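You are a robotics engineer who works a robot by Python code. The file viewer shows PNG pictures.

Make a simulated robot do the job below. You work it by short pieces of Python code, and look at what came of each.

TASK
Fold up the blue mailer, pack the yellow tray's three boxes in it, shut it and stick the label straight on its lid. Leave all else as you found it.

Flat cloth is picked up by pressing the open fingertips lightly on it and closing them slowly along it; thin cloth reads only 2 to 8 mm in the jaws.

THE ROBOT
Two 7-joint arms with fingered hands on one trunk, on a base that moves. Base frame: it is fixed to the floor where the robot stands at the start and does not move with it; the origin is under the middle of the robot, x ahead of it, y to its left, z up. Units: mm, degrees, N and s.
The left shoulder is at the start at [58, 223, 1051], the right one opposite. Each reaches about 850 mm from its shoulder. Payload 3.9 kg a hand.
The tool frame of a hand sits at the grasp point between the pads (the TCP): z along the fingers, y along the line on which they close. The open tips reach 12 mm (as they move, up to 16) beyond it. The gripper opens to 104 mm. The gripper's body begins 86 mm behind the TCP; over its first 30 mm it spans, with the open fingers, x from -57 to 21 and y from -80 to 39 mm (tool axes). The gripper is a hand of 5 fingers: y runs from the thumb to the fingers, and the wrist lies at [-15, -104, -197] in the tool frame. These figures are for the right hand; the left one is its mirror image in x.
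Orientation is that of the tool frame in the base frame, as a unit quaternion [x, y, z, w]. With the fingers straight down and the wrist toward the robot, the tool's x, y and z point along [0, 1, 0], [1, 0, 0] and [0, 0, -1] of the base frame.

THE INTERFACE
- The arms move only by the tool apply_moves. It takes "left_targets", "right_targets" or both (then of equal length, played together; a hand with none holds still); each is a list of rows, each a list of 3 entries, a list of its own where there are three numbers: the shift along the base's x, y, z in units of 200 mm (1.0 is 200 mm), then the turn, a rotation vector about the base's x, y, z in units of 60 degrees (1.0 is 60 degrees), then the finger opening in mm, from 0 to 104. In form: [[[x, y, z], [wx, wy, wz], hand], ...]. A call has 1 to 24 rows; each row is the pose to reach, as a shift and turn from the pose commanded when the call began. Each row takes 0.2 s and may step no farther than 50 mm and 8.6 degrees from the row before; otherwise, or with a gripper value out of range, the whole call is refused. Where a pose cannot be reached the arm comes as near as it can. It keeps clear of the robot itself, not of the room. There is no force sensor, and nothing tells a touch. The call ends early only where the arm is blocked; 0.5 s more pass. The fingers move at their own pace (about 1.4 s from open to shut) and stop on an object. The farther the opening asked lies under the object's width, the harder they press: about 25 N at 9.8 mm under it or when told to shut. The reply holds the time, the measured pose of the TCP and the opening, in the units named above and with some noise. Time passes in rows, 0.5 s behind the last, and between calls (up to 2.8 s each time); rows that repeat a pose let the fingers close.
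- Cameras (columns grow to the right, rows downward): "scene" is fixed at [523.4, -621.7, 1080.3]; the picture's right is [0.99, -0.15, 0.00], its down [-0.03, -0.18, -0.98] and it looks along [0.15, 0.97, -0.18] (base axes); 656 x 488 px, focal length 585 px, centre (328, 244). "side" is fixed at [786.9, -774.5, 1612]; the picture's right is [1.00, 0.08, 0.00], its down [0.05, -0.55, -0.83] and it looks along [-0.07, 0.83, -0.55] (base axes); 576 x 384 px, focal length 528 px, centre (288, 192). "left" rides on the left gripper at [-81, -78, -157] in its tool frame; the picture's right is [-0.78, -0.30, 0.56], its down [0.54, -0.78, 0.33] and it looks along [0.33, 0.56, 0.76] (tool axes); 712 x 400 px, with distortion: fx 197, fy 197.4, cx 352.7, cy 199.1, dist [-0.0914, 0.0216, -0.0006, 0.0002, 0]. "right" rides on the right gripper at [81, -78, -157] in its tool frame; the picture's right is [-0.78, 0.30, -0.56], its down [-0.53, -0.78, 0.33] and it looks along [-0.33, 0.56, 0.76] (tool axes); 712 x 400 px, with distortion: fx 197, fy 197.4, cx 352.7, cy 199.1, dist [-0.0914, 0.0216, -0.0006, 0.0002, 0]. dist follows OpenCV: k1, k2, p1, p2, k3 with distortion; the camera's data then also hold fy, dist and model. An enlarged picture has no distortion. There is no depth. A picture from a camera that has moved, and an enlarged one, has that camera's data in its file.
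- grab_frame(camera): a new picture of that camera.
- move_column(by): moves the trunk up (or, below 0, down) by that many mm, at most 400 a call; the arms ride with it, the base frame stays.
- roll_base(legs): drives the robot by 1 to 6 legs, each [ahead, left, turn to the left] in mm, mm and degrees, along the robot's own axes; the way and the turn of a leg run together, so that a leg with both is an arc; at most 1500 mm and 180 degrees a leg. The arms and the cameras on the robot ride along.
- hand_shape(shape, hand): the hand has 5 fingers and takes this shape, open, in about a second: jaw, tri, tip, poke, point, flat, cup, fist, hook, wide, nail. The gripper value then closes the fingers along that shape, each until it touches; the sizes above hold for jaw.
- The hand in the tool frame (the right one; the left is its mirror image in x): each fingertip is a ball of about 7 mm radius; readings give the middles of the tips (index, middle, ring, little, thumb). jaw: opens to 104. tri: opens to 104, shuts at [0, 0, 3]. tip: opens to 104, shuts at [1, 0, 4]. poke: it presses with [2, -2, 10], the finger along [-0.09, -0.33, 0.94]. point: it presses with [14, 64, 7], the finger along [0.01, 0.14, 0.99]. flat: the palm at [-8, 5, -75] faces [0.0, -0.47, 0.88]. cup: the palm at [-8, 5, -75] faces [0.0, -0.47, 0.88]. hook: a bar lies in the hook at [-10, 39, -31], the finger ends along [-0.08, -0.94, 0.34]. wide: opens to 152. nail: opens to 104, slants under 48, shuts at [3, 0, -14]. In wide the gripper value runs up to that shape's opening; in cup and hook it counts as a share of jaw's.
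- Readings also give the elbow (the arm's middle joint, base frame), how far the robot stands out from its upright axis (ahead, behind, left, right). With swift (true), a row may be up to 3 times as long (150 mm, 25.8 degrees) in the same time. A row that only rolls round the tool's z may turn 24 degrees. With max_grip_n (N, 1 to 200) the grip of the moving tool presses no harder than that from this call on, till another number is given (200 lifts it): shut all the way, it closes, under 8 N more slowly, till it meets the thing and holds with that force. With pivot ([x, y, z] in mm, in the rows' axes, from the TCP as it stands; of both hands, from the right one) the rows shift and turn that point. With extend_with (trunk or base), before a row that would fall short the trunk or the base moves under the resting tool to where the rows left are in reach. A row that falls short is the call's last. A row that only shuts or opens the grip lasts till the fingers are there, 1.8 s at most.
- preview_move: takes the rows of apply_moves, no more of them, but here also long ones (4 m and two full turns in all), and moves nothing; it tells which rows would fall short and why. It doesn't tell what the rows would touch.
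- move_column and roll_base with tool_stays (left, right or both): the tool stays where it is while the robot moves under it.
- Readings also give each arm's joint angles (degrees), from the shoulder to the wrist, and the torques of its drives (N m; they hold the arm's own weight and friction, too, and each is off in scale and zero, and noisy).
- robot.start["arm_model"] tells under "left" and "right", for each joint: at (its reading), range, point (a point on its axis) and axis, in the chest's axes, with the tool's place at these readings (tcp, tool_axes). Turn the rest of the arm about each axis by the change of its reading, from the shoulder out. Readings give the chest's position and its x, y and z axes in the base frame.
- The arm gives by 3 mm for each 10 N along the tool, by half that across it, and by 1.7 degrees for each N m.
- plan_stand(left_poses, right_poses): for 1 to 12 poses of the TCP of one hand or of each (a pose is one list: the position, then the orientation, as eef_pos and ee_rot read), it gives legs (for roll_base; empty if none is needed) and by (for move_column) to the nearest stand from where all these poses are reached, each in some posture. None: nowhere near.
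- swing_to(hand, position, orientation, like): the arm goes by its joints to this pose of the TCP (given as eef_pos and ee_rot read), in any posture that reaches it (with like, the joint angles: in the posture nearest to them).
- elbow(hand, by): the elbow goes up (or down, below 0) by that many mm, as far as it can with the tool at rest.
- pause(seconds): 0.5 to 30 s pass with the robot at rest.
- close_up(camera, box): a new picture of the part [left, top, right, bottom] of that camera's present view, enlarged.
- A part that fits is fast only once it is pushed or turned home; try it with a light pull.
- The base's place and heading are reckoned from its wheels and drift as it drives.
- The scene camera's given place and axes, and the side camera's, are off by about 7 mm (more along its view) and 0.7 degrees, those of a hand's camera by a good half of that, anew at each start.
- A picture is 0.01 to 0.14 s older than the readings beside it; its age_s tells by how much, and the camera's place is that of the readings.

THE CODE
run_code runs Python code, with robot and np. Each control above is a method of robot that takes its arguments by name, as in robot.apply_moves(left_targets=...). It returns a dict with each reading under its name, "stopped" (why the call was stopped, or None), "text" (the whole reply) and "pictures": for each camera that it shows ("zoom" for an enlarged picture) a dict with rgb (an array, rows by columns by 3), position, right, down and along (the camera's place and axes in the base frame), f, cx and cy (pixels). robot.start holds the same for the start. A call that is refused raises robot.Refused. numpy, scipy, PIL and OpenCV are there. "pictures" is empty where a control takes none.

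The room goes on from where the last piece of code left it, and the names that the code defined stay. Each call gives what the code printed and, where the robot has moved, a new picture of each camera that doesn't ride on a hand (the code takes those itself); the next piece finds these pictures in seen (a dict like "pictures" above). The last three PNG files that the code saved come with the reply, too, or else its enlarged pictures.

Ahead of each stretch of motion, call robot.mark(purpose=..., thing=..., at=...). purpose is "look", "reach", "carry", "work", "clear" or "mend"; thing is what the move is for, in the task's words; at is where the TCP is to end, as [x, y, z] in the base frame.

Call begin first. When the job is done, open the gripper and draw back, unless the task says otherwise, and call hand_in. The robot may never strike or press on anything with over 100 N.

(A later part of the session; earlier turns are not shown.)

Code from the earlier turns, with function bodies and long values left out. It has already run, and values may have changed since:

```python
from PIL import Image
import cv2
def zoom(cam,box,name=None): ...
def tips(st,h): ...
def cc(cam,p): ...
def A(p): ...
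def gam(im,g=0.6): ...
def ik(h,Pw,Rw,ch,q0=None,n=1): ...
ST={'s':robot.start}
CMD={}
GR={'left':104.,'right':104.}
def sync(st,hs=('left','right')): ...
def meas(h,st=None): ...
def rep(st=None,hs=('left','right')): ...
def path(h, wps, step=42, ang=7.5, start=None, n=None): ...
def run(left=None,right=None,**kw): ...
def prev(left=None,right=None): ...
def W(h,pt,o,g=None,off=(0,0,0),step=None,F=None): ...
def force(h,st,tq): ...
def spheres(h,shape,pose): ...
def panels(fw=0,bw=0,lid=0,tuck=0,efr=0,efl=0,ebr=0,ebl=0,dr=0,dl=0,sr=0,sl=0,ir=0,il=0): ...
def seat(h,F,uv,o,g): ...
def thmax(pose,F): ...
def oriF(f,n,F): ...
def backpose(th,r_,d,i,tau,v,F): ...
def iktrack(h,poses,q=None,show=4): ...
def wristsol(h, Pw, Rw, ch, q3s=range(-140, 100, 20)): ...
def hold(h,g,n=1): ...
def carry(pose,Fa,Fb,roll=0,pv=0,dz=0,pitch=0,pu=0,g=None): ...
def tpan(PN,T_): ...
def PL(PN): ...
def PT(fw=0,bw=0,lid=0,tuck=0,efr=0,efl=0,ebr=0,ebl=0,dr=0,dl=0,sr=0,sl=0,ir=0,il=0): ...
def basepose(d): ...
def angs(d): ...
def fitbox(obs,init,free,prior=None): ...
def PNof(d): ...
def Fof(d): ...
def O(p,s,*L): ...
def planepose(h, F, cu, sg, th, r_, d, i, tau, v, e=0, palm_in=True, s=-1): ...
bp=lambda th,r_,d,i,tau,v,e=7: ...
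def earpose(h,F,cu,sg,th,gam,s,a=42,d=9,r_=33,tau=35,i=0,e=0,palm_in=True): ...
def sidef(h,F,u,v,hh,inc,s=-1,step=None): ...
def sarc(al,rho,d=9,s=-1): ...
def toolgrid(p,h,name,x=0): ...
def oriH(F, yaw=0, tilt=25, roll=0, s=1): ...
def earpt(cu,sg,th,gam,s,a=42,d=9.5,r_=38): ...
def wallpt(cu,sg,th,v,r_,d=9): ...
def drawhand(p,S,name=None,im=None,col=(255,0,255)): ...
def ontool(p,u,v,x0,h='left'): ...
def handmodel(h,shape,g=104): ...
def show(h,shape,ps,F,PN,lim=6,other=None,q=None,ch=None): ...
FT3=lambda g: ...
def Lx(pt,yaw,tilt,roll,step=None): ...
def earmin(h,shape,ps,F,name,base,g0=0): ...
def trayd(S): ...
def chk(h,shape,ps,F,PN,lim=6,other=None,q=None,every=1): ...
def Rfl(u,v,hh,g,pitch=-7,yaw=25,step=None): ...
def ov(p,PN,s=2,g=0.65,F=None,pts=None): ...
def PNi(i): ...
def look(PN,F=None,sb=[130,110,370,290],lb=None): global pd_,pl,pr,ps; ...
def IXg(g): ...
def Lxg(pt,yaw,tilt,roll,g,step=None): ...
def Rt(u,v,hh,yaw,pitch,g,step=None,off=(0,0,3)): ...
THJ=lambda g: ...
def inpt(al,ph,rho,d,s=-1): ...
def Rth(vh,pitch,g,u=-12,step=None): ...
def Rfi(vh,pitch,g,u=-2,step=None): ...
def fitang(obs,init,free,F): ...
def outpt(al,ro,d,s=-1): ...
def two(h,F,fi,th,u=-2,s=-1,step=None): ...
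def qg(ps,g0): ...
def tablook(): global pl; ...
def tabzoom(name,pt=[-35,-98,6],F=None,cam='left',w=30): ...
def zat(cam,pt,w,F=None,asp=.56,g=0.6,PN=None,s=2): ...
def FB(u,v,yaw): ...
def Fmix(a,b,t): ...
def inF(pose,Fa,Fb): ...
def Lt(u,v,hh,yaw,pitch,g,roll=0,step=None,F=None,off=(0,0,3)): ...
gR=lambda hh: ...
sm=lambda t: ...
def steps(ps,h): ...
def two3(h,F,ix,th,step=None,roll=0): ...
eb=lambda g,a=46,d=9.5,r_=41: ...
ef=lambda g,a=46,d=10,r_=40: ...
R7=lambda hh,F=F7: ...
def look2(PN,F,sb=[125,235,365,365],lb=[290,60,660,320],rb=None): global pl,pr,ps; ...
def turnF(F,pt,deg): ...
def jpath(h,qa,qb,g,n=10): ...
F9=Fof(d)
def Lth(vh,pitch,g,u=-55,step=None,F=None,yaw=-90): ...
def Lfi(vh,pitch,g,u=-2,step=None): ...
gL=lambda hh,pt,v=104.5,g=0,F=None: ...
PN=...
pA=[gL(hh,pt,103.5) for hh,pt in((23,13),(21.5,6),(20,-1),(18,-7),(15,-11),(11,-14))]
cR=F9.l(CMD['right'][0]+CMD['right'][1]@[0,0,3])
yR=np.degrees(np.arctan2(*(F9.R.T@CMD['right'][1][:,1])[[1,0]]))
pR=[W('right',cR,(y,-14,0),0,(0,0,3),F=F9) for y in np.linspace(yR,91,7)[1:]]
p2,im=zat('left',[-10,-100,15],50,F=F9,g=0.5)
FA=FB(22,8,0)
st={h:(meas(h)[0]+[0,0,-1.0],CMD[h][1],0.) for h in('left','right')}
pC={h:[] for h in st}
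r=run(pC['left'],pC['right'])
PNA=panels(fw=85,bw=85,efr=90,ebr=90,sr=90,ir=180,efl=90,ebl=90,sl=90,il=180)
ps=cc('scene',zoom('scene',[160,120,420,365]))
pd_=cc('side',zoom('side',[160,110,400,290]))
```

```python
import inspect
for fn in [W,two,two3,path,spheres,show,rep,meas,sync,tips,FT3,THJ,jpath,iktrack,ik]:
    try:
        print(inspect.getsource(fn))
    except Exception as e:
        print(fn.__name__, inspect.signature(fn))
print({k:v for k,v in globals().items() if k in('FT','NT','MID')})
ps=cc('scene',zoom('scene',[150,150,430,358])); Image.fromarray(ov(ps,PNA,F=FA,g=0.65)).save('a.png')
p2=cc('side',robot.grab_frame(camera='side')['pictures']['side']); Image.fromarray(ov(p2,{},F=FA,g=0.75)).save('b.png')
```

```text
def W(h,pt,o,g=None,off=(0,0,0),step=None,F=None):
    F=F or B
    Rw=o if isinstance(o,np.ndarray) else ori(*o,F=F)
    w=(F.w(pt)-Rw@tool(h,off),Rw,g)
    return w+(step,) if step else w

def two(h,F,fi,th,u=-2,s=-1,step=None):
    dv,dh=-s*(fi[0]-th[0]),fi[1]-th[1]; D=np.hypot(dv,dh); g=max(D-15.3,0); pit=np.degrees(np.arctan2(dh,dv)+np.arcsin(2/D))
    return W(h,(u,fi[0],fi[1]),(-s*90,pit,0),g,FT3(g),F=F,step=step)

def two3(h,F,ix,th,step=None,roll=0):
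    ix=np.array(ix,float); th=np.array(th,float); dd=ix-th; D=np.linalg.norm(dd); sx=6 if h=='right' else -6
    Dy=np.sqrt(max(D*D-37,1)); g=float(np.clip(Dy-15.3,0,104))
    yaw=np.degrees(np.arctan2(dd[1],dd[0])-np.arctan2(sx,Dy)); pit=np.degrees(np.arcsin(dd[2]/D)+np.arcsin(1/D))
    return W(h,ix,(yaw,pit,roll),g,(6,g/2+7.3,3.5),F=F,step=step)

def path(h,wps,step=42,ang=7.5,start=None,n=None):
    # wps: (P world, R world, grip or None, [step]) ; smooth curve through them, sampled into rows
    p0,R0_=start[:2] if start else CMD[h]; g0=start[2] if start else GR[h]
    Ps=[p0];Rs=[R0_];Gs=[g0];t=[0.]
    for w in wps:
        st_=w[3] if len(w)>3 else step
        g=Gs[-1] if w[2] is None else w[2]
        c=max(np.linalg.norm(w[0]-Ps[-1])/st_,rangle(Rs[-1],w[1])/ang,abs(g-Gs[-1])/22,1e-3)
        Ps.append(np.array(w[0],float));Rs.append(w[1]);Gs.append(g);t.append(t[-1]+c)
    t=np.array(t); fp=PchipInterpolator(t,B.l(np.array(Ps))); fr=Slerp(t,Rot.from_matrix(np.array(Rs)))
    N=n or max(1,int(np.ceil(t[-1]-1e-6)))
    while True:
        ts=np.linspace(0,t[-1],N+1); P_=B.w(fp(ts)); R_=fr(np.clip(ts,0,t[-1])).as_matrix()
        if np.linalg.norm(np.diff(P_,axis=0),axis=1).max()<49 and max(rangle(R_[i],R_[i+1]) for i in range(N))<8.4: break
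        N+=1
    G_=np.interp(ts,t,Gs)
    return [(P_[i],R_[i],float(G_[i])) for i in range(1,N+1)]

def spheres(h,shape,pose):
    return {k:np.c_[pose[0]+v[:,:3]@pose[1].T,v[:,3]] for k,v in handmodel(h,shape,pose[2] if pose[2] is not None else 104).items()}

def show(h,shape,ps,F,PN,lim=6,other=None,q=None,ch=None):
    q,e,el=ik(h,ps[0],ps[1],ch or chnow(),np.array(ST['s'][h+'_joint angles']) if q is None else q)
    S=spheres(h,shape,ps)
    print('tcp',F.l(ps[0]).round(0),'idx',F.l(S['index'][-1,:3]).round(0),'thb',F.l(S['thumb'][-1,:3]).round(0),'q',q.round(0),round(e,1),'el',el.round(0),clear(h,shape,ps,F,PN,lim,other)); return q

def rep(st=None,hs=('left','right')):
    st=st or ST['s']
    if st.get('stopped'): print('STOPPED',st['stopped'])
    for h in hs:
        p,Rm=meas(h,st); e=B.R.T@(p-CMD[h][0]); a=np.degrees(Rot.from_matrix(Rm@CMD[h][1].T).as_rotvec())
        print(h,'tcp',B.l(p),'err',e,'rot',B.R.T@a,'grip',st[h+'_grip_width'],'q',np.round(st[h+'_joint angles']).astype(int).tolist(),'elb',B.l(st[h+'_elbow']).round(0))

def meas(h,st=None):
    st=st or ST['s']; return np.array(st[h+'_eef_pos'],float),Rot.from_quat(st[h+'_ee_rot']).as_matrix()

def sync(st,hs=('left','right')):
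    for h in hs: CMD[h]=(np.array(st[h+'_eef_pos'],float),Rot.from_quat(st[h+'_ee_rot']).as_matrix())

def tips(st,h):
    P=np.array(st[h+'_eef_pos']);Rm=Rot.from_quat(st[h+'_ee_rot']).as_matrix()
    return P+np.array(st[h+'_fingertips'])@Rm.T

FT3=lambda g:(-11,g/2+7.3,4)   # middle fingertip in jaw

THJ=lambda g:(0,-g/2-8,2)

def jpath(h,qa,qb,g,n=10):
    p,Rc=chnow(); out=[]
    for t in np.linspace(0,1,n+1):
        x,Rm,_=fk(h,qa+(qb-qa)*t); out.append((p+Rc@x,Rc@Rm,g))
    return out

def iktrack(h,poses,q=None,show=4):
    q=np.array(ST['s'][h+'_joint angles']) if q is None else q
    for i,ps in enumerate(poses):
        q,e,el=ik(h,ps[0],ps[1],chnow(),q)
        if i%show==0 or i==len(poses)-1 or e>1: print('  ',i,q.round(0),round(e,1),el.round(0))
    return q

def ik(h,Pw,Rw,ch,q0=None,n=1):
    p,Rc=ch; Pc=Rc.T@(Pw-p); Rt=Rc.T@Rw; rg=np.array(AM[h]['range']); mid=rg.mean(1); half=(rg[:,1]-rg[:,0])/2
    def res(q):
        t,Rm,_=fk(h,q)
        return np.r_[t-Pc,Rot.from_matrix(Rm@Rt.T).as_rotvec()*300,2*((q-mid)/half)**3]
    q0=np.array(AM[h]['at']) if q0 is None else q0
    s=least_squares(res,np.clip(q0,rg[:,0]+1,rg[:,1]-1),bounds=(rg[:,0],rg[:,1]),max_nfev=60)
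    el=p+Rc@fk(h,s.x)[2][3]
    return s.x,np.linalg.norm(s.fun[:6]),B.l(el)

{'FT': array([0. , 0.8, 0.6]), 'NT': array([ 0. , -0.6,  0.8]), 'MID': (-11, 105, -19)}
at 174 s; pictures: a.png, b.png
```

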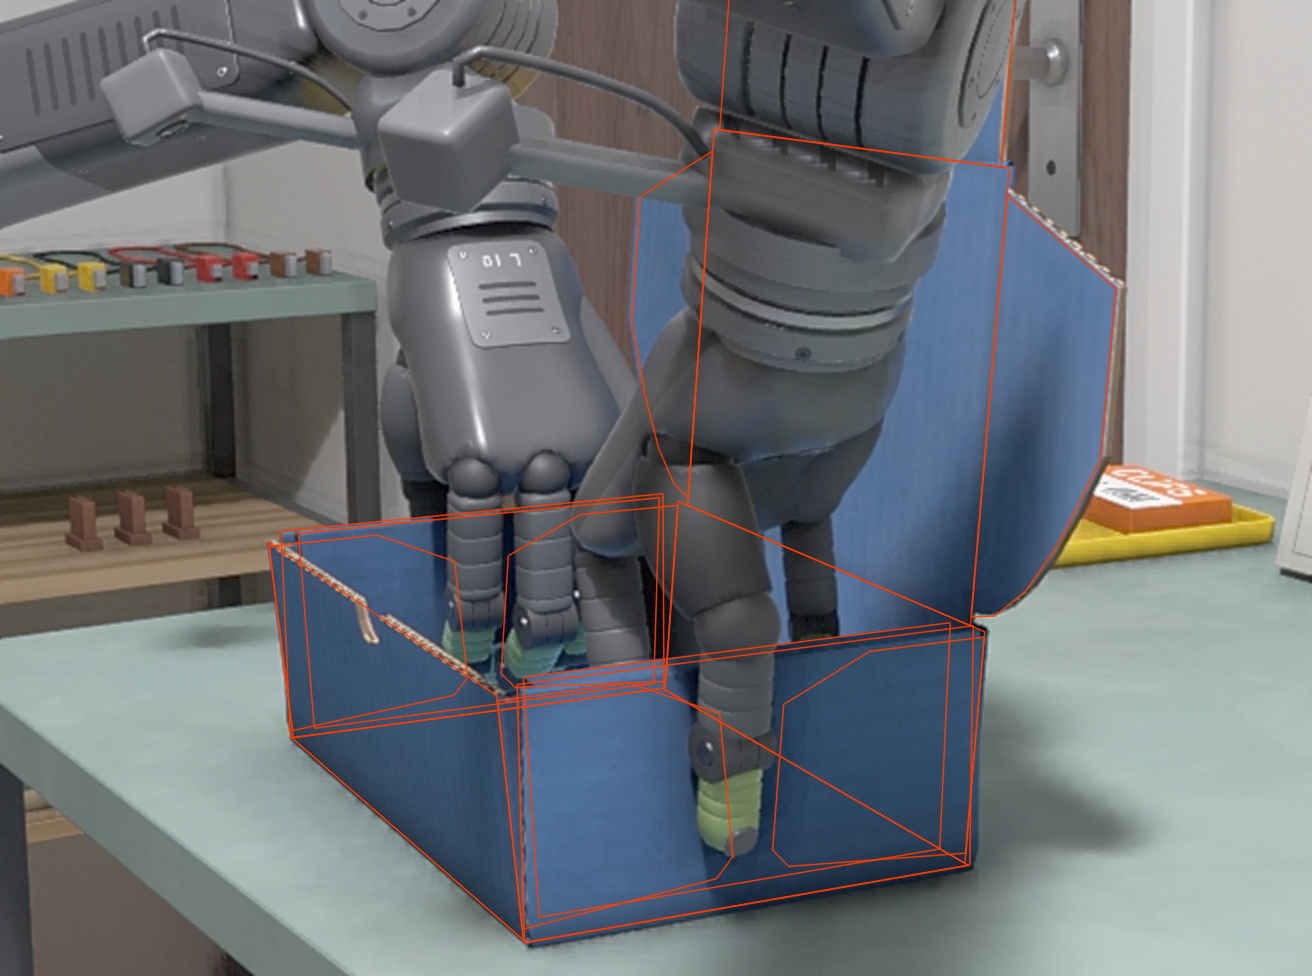

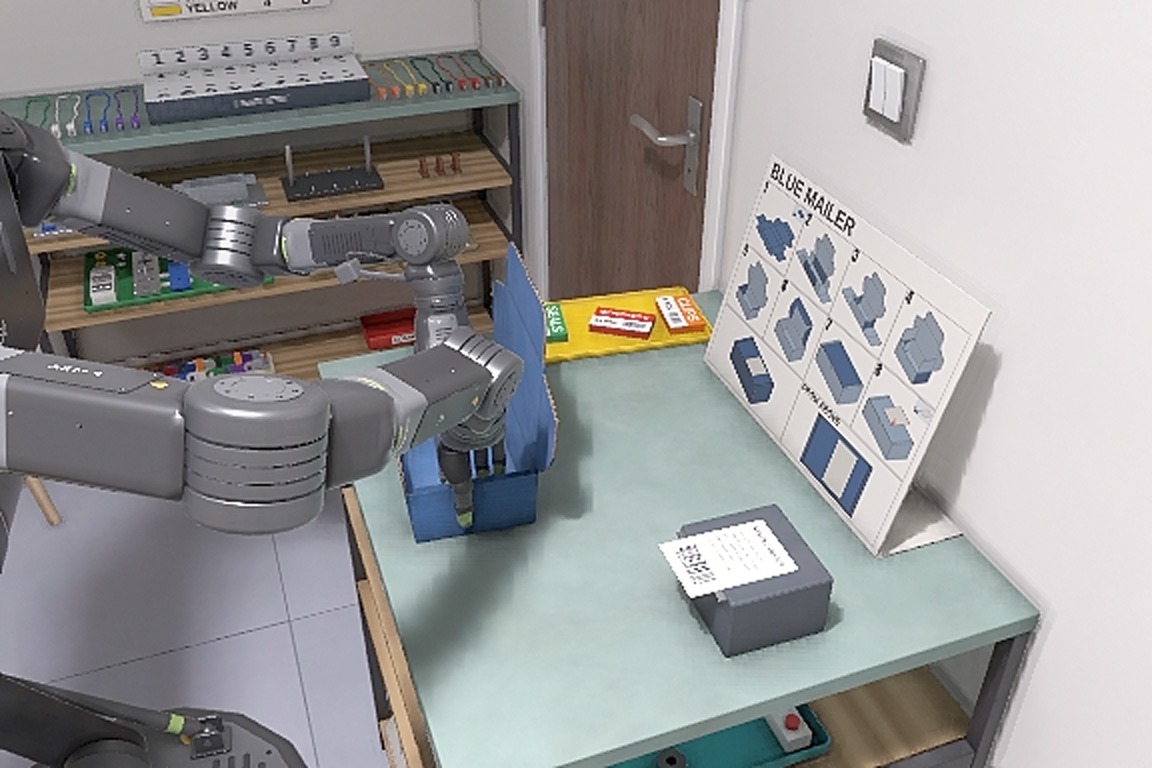

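```python
pz=cc('side',zoom('side',[345,70,510,290])); Image.fromarray(cv2.resize(gam(A(pz),1.0),None,fx=2.5,fy=2.5,interpolation=cv2.INTER_CUBIC)).save('a.png')
pl=cc('left',robot.grab_frame(camera='left')['pictures']['left']); Image.fromarray(ov(pl,{},F=FA,g=0.6)).save('b.png')
pr=cc('right',robot.grab_frame(camera='right')['pictures']['right']); Image.fromarray(ov(pr,{},F=FA,g=0.6)).save('c.png')
print({k:v.round(0).tolist() for k,v in PNA.items() if k in('lid','dustr','outr','inr','front')})
for h,sh in(('right','jaw'),):
    for k,v in handmodel(h,sh,60).items(): print(k,v.round(0).tolist())
```

```text
{'front': [[-67.0, -105.0, 2.0], [-73.0, -105.0, 69.0], [-73.0, 105.0, 69.0], [-67.0, 105.0, 2.0]], 'lid': [[73.0, -97.0, 69.0], [84.0, -97.0, 198.0], [84.0, 97.0, 198.0], [73.0, 97.0, 69.0]], 'dustr': [[73.0, -97.0, 71.0], [84.0, -97.0, 191.0], [82.0, -156.0, 171.0], [78.0, -156.0, 126.0], [76.0, -140.0, 101.0], [74.0, -125.0, 84.0], [73.0, -110.0, 74.0]], 'outr': [[-68.0, -108.0, 2.0], [68.0, -108.0, 2.0], [68.0, -108.0, 72.0], [-68.0, -108.0, 72.0]], 'inr': [[-64.0, -101.0, 72.0], [64.0, -101.0, 72.0], [61.0, -101.0, 6.0], [-61.0, -101.0, 6.0]]}
index [[9.0, 27.0, -83.0, 11.0], [8.0, 33.0, -72.0, 11.0], [8.0, 39.0, -61.0, 10.0], [7.0, 44.0, -50.0, 10.0], [6.0, 50.0, -39.0, 10.0], [6.0, 49.0, -32.0, 9.0], [6.0, 48.0, -25.0, 9.0], [6.0, 47.0, -18.0, 9.0], [6.0, 47.0, -11.0, 8.0], [6.0, 44.0, -7.0, 8.0], [6.0, 42.0, -4.0, 8.0], [6.0, 40.0, -0.0, 8.0], [6.0, 38.0, 4.0, 8.0]]
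middle [[-11.0, 30.0, -88.0, 11.0], [-11.0, 35.0, -76.0, 11.0], [-11.0, 40.0, -63.0, 10.0], [-11.0, 45.0, -51.0, 10.0], [-11.0, 50.0, -39.0, 10.0], [-11.0, 49.0, -32.0, 9.0], [-11.0, 48.0, -25.0, 9.0], [-11.0, 47.0, -18.0, 9.0], [-11.0, 47.0, -11.0, 8.0], [-11.0, 44.0, -7.0, 8.0], [-11.0, 42.0, -4.0, 8.0], [-11.0, 40.0, -0.0, 8.0], [-11.0, 38.0, 4.0, 8.0]]
ring [[-29.0, 24.0, -84.0, 11.0], [-29.0, 31.0, -73.0, 11.0], [-28.0, 37.0, -63.0, 10.0], [-28.0, 44.0, -52.0, 10.0], [-28.0, 50.0, -42.0, 10.0], [-28.0, 49.0, -35.0, 9.0], [-28.0, 48.0, -28.0, 9.0], [-28.0, 47.0, -21.0, 9.0], [-28.0, 47.0, -14.0, 8.0], [-28.0, 44.0, -10.0, 8.0], [-28.0, 42.0, -7.0, 8.0], [-28.0, 40.0, -3.0, 8.0], [-28.0, 38.0, 1.0, 8.0]]
little [[-45.0, 13.0, -83.0, 10.0], [-45.0, 20.0, -72.0, 10.0], [-44.0, 26.0, -60.0, 9.0], [-44.0, 33.0, -49.0, 8.0], [-44.0, 34.0, -42.0, 8.0], [-43.0, 35.0, -36.0, 8.0], [-43.0, 36.0, -29.0, 8.0], [-43.0, 37.0, -25.0, 8.0], [-43.0, 37.0, -20.0, 7.0], [-43.0, 38.0, -15.0, 7.0]]
thumb [[0.0, -24.0, -83.0, 16.0], [0.0, -28.0, -74.0, 15.0], [0.0, -31.0, -64.0, 14.0], [0.0, -35.0, -55.0, 13.0], [0.0, -39.0, -46.0, 12.0], [0.0, -39.0, -39.0, 12.0], [0.0, -40.0, -32.0, 11.0], [0.0, -40.0, -25.0, 10.0], [0.0, -41.0, -18.0, 10.0], [0.0, -40.0, -13.0, 9.0], [0.0, -39.0, -8.0, 8.0], [0.0, -39.0, -3.0, 8.0], [0.0, -38.0, 2.0, 8.0]]
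palm [[-38.0, 12.0, -92.0, 14.0], [-38.0, -8.0, -104.0, 16.0], [-38.0, -28.0, -115.0, 19.0], [-15.0, 12.0, -92.0, 14.0], [-15.0, -8.0, -104.0, 16.0], [-15.0, -28.0, -115.0, 19.0], [6.0, 12.0, -92.0, 14.0], [6.0, -8.0, -104.0, 16.0], [6.0, -28.0, -115.0, 19.0], [-25.0, -46.0, -126.0, 23.0], [-5.0, -46.0, -126.0, 23.0]]
wrist [[-15.0, -68.0, -149.0, 35.0], [-15.0, -84.0, -170.0, 36.0], [-15.0, -104.0, -197.0, 50.0]]
cam [[88.0, -88.0, -172.0, 26.0], [60.0, -92.0, -180.0, 14.0]]
at 174 s; pictures: a.png, b.png, c.png
```

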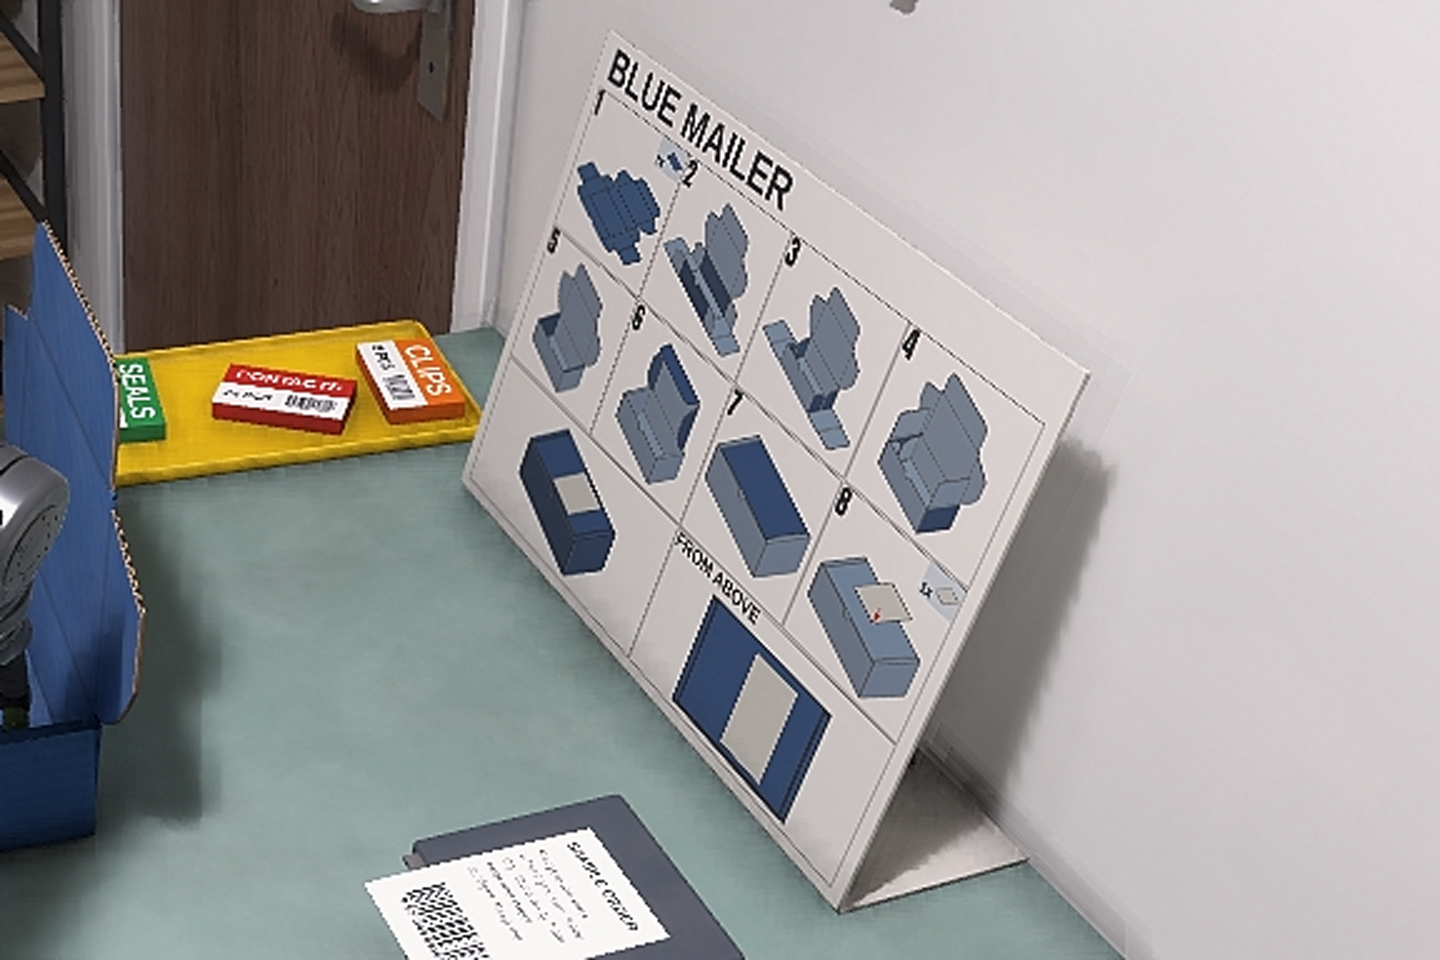

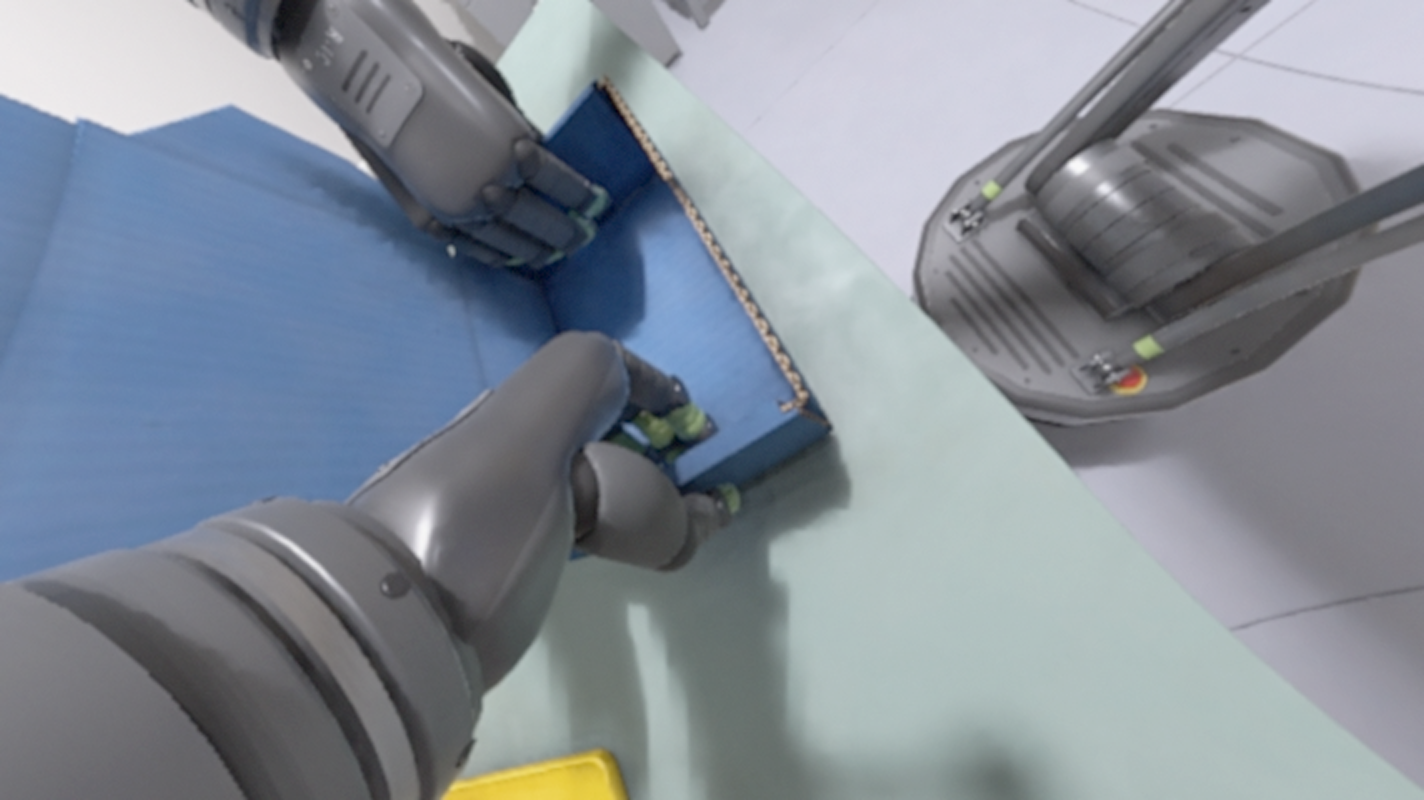

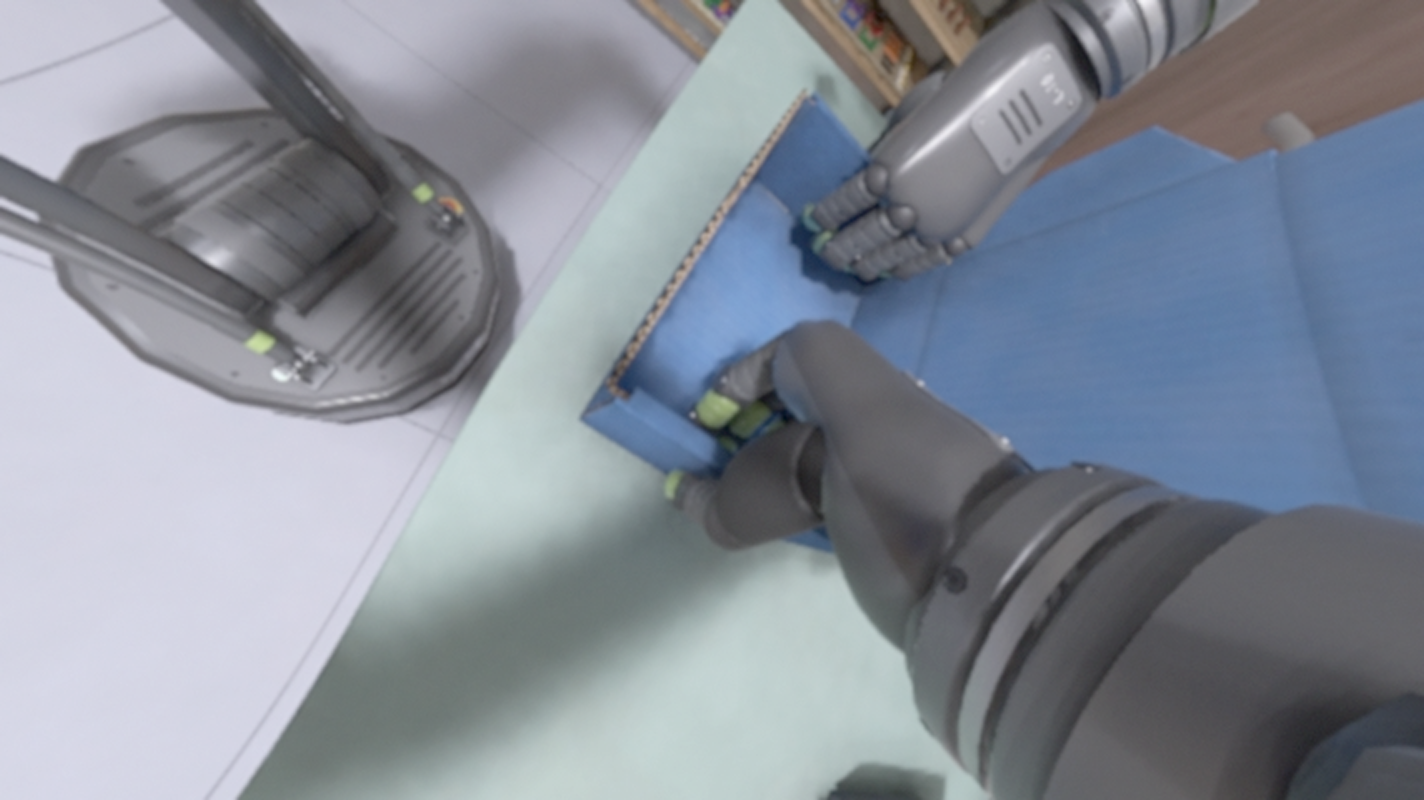

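```python
pa,ia=zat('right',(-35,99,3),40,F=FA,g=0.6); Image.fromarray(ia).save('a.png')
pb,ib=zat('left',(-35,-103,3),40,F=FA,g=0.45); Image.fromarray(ib).save('b.png')
TAB0=(ia,ib)
print(GR,{h:(FA.l(CMD[h][0]).round(1)) for h in CMD})
for h in('left','right'): print(h,FA.l(tips(ST['s'],h)).round(1).tolist())
```

```text
{'left': 0.0, 'right': 0.0} {'left': array([-11.6, 102.2,  19.6]), 'right': array([ -13. , -106.1,   23.9])}
left [[-15.2, 92.5, 19.7], [2.8, 91.5, 21.0], [17.2, 90.6, 22.7], [32.2, 86.2, 34.2], [-10.0, 109.9, 26.1]]
right [[-18.9, -99.5, 24.5], [-1.9, -98.9, 25.9], [14.3, -96.7, 26.6], [29.8, -93.0, 37.4], [-12.5, -118.4, 29.1]]
at 174 s; pictures: a.png, b.png
```

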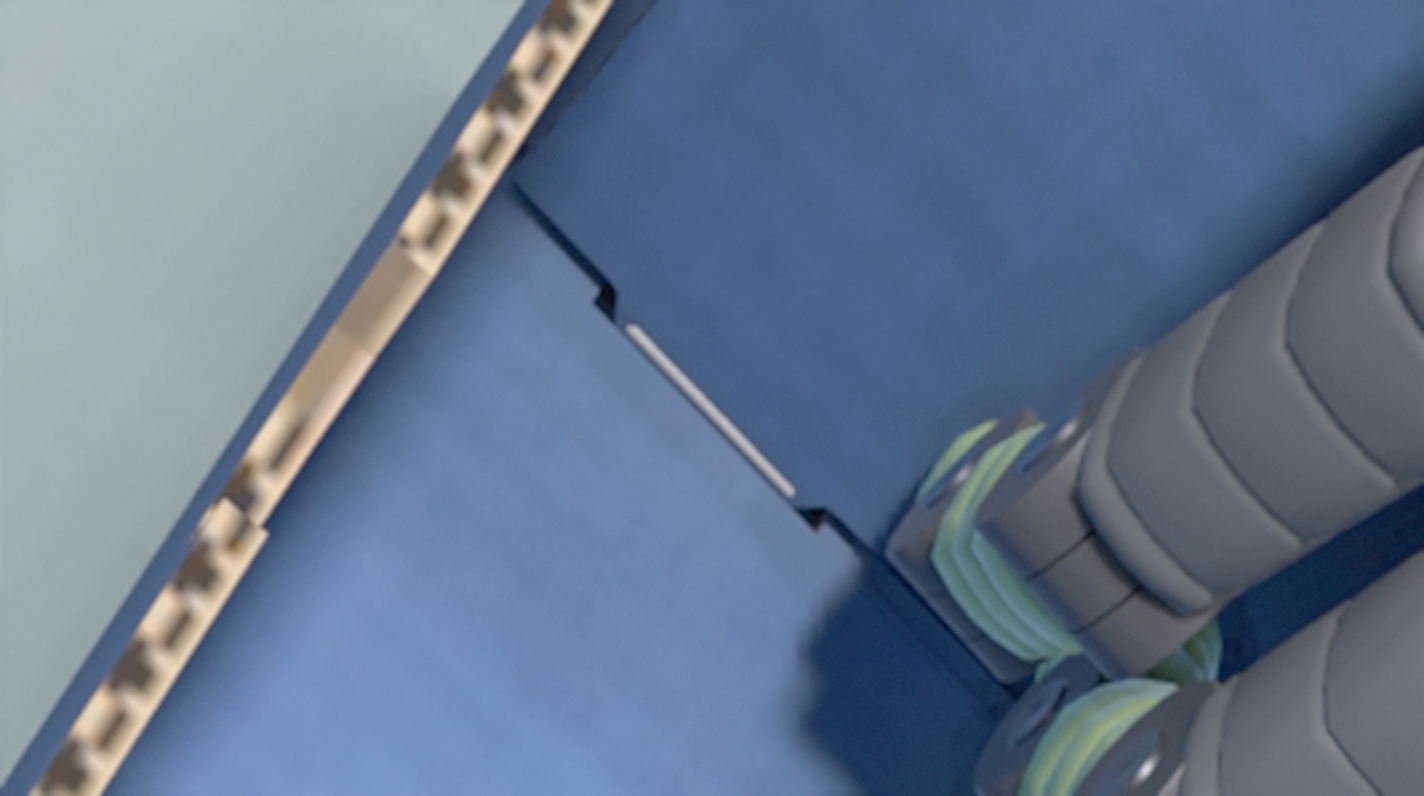

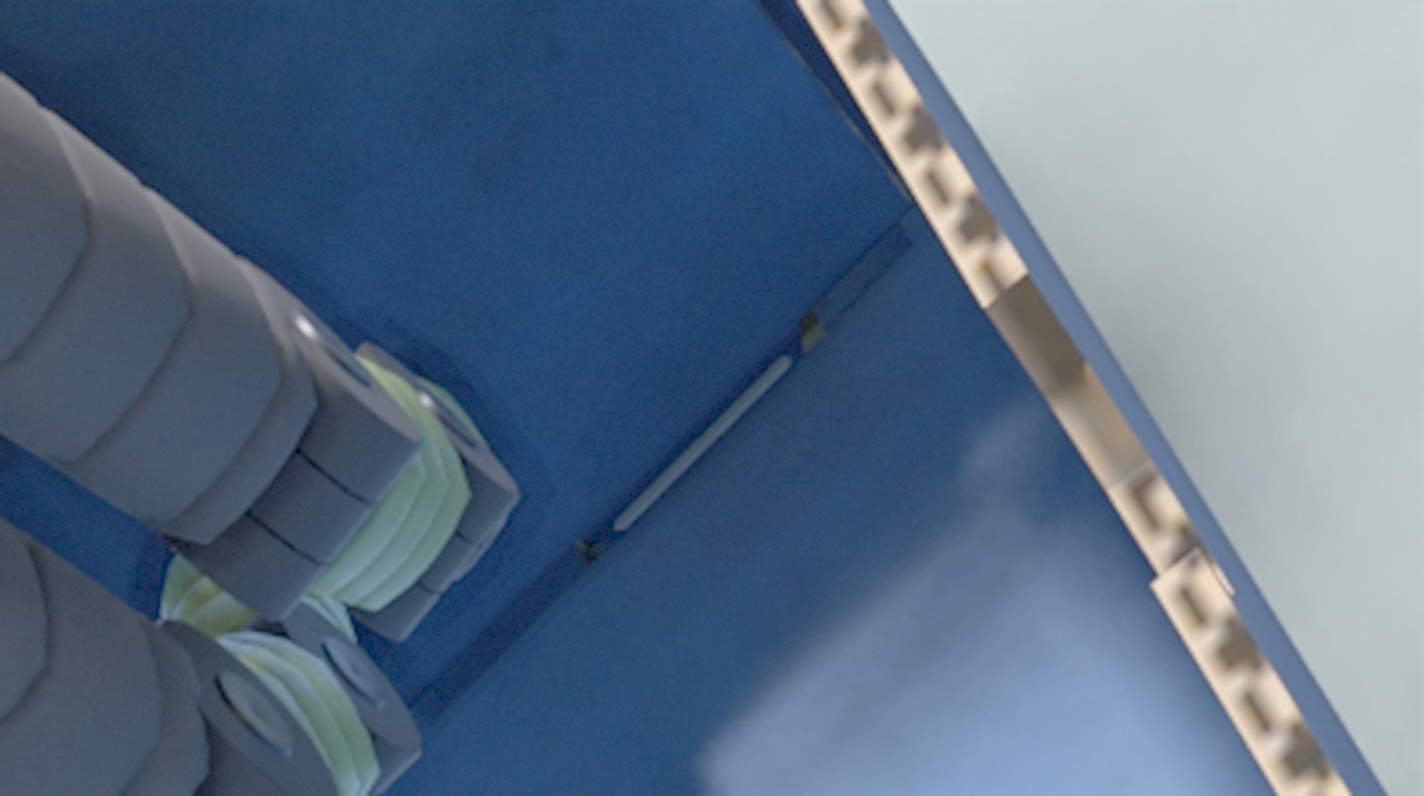

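```python
FC=FB(22,8-3.3,0)   # box frame by the arms' own measure
print(FC.l(tips(ST['s'],'right')).round(1).tolist())
h='right'
def WM(h,pt,o,g,F,step=None): return W(h,pt,o,g,FT3(g),F=F,step=step)
p0=hold(h,26)
wp=[WM(h,(-4,-80,55),(91,-6,0),48,FC),WM(h,(-8,-84,88),(90,10,0),78,FC),WM(h,(-10,-99,93),(90,22,0),100,FC,25),WM(h,(-10,-102.5,84),(90,22,0),100,FC,10)]
pp=qg(path(h,wp,start=p0[-1],step=35),26)
PR1=p0+pp
oth=spheres('left','wide',(CMD['left'][0],CMD['left'][1],10))
chk(h,'jaw',PR1,FC,PNA,8,oth)
print(steps(PR1,h)); prev(right=PR1+[WM(h,(-10,-105,59),(90,22,0),100,FC)])
```

```text
[[-18.9, -96.2, 24.5], [-1.9, -95.6, 25.9], [14.3, -93.4, 26.6], [29.8, -89.7, 37.4], [-12.5, -115.1, 29.1]]
0  tcp [ -13. -103.   24.] idx [-19. -84.  15.] thb [ -13. -124.   27.] q [ 69.  29. -78.  81.  87. -70. -44.] 0.0 el [-184. -370.  261.] ['index-floor:5', 'index-table:8', 'middle-floor:5', 'middle-table:8', 'ring-floor:7', 'thumb-outr:5']
1  tcp [ -14. -110.   59.] idx [-21. -80.  52.] thb [ -14. -140.   61.] q [ 69.  34. -74.  84.  93. -70. -47.] 0.0 el [-195. -393.  267.] []
2  tcp [ -16. -118.   75.] idx [-23. -80.  71.] thb [ -16. -155.   72.] q [ 66.  37. -67.  86.  97. -70. -52.] 0.0 el [-211. -410.  256.] []
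3  tcp [ -18. -127.   83.] idx [-25. -83.  85.] thb [ -18. -170.   75.] q [ 60.  39. -59.  86. 101. -70. -57.] 0.0 el [-230. -422.  238.] []
4  tcp [ -20. -140.   82.] idx [-26. -90.  92.] thb [ -20. -189.   67.] q [ 53.  40. -50.  84. 105. -72. -63.] 0.0 el [-250. -427.  214.] []
5  tcp [ -21. -154.   75.] idx [ -27. -100.   94.] thb [ -21. -207.   52.] q [ 46.  39. -41.  81. 108. -75. -71.] 0.0 el [-267. -424.  190.] []
6  tcp [ -21. -157.   66.] idx [ -27. -103.   85.] thb [ -21. -210.   43.] q [ 45.  39. -41.  80. 108. -75. -72.] 0.0 el [-269. -423.  187.] ['index-outr:5', 'index-inr:4', 'middle-outr:5', 'middle-inr:4', 'ring-outr:7', 'ring-inr:7']
(np.float64(36.04127035646985), np.float64(7.279954497045876))
rows 8 every row is in reach
right fingertips at the last pose, as now bent (base frame): [[595.0, 44.0, 862.0], [611.0, 50.0, 864.0], [627.0, 55.0, 866.0], [643.0, 57.0, 876.0], [607.0, 29.0, 855.0]]
at 174 s; pictures: scene, side
```

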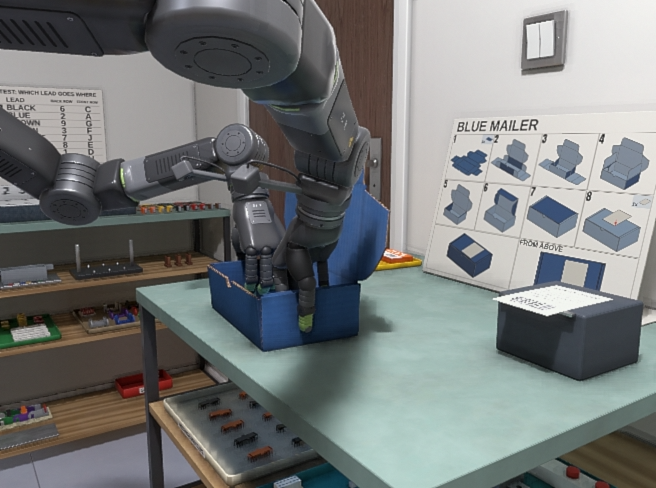

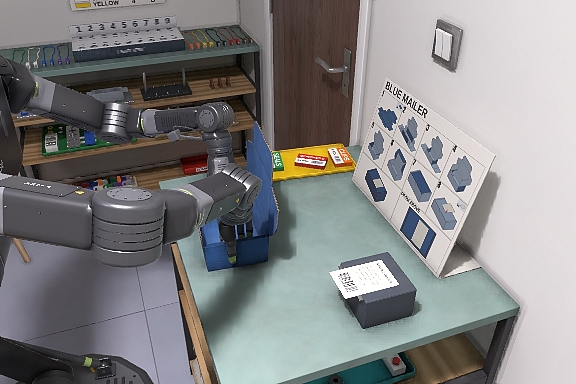

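```python
robot.mark(purpose='reach',thing="top of the mailer's right wall",at=PR1[-1][0].round(0).tolist())
PR1b=[PR1[0],(0.5*(PR1[0][0]+PR1[1][0]),PR1[0][1],34.)]+PR1[1:]
r=run(right=PR1b)
print(FC.l(tips(r,'right')).round(1).tolist()); tqR=np.array(r['right_joint torques'])
pb,ib=zat('left',(-10,-105,40),110,F=FC,g=0.5); Image.fromarray(ib).save('a.png')
pb,ib=zat('left',(-35,-103,3),40,F=FA,g=0.45); Image.fromarray(ib).save('b.png')
ps=cc('scene',zoom('scene',[190,215,390,365])); Image.fromarray(ov(ps,{},F=FA,g=0.65)).save('c.png')
```

```text
rows 8
right tcp [   1.1 -153.3   67. ] err [ 0.1 -0.9  0.8] rot [ 0.1 -0.1  0. ] grip 99.6 q [70, 49, -84, 80, 139, -56, -86] elb [-244. -460.  287.]
[[-27.2, -104.2, 86.2], [-10.1, -104.0, 85.3], [6.1, -105.4, 88.4], [21.9, -113.5, 106.1], [-20.1, -210.4, 44.1]]
at 178 s; pictures: scene, side, a.png, b.png, c.png
```

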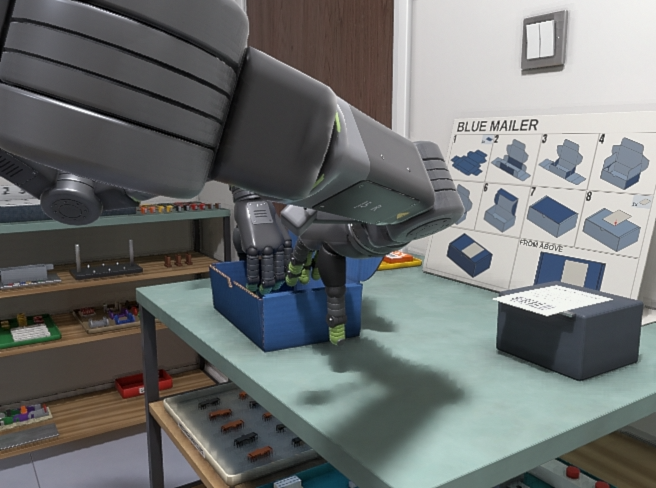

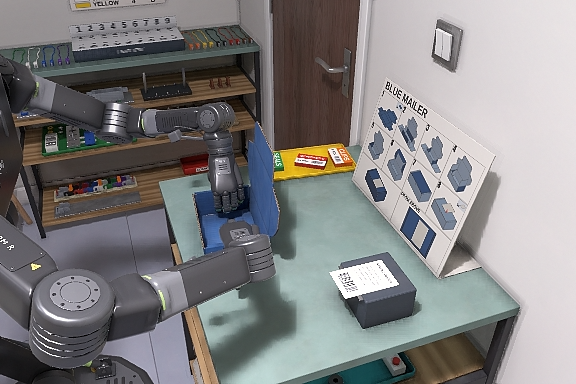

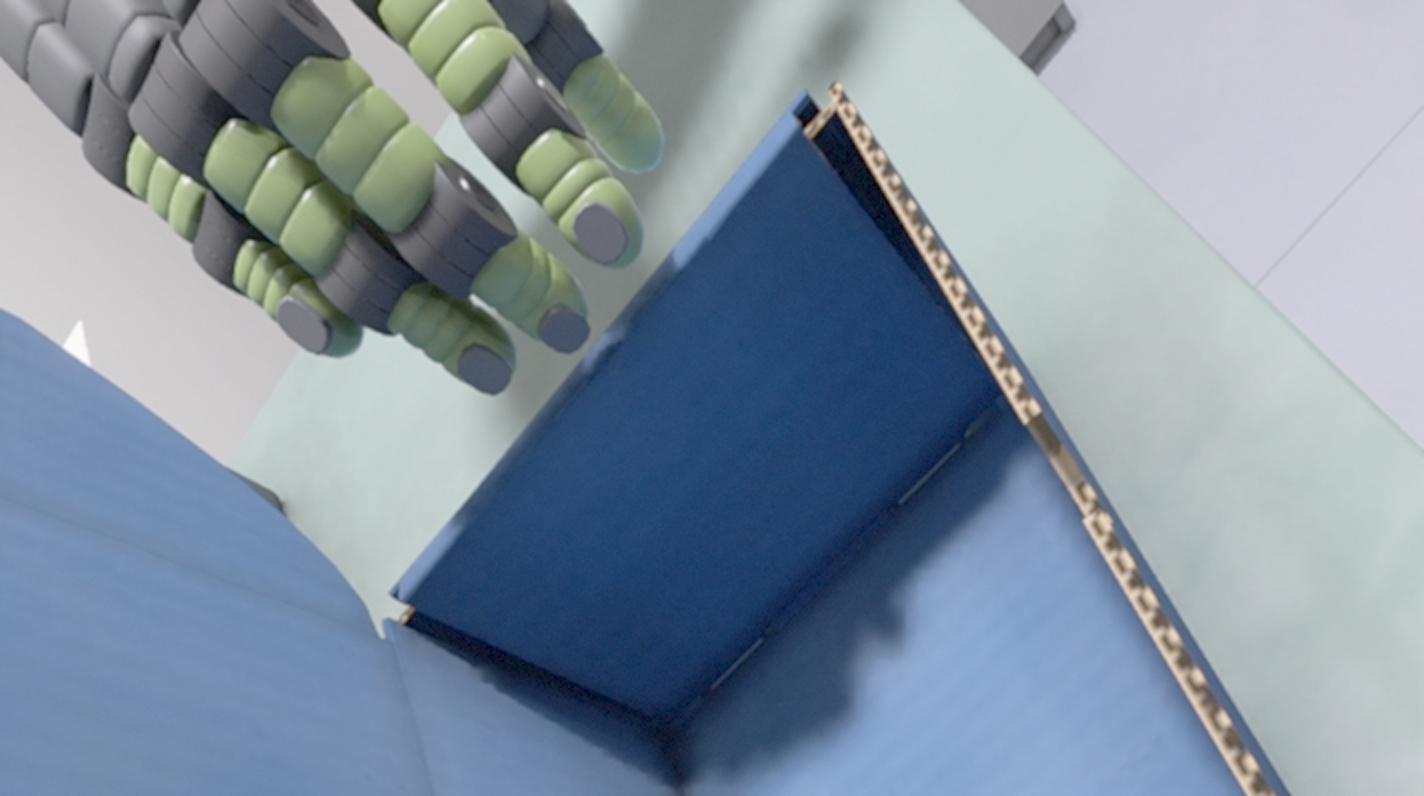

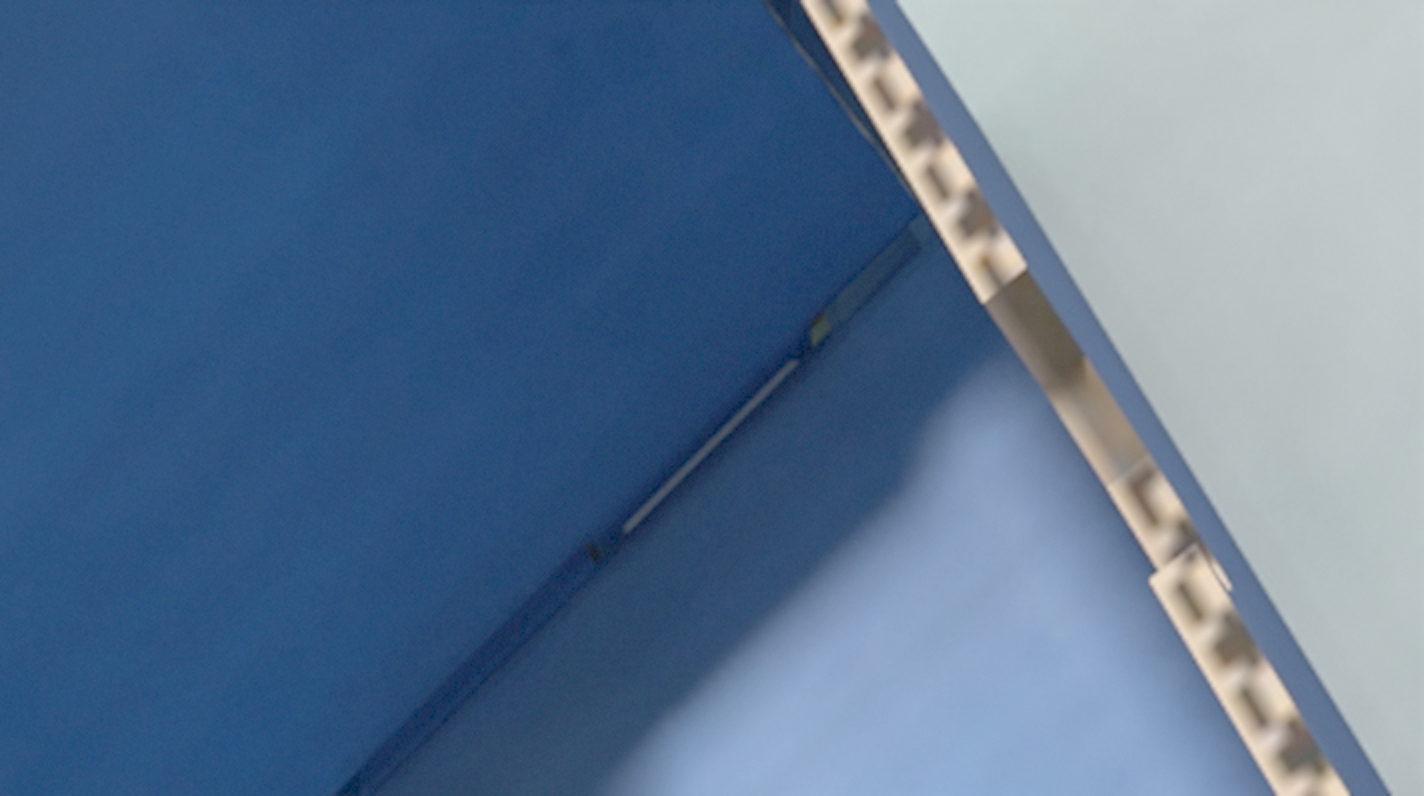

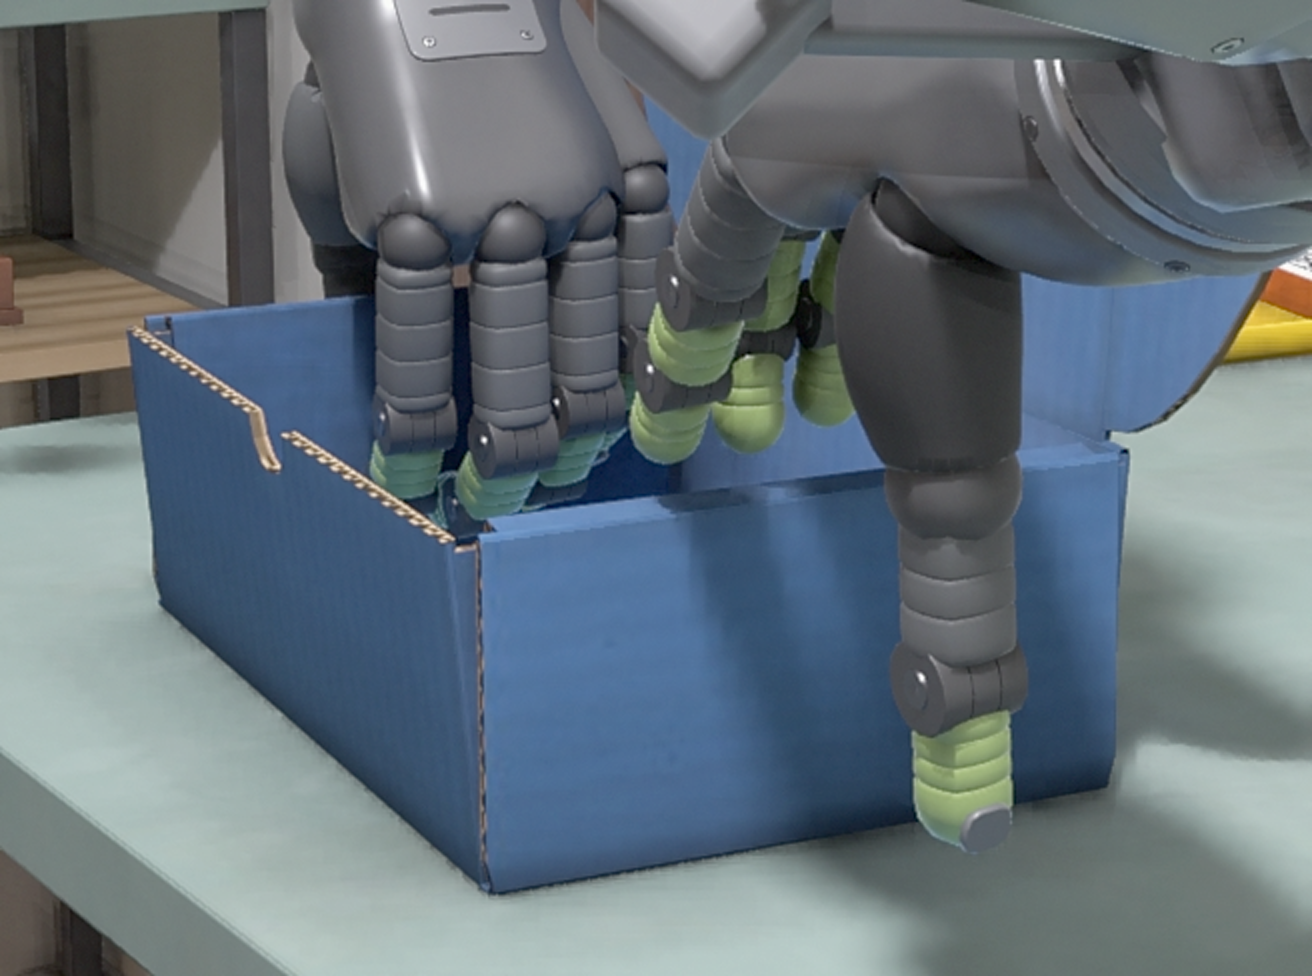

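```python
h='right'
pp=[WM(h,p_,(90,22,0),100,FC) for p_ in[(-10,-101.3,78),(-10,-102.3,69),(-10,-103.8,60)]]
robot.mark(purpose='work',thing="press the top of the mailer's right wall down",at=pp[-1][0].round(0).tolist())
r=run(right=pp)
print(FC.l(tips(r,'right')).round(1).tolist(),force(h,r,tqR).round(1)); print(r['text'][:400])
pb,ib=zat('left',(-10,-105,40),110,F=FC,g=0.5); Image.fromarray(ib).save('a.png')
pb,ib=zat('left',(-35,-103,3),40,F=FA,g=0.45); Image.fromarray(ib).save('b.png')
ps=cc('scene',zoom('scene',[190,215,390,365])); Image.fromarray(ov(ps,{},F=FA,g=0.65)).save('c.png')
```

```text
rows 3
right tcp [   3.  -151.3   48.2] err [2.  2.4 6. ] rot [ 1.  -0.4  0.1] grip 102.5 q [68, 48, -85, 78, 141, -56, -90] elb [-244. -456.  276.]
[[-25.8, -98.3, 71.3], [-8.2, -98.7, 69.1], [7.8, -100.5, 72.4], [23.5, -112.0, 88.2], [-18.1, -208.1, 24.5]] [ 0.5  5.2 10.3]
time_s: 178.8
left_eef_pos: [532.4, 291.1, 842.9]
left_ee_rot: [0.978, 0.169, -0.018, -0.119]
left_grip_width: 12.9
left_shape: wide
left_fingertips: [[-6.3, 9.0, 2.7], [11.7, 9.8, 1.2], [26.1, 10.3, -0.7], [41.1, 11.8, -12.9], [0.2, -9.4, 1.2]]
left_joint angles: [49.9, 22.2, -44.7, 81.8, 64.6, -90.1, -49.3]
left_joint torques: [12.49, 2.03, 2.02, 3.07, 0.16, 0.16, 0.15]
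left_elbow: [242.9, 425.3
at 179 s; pictures: scene, side, a.png, b.png, c.png
```

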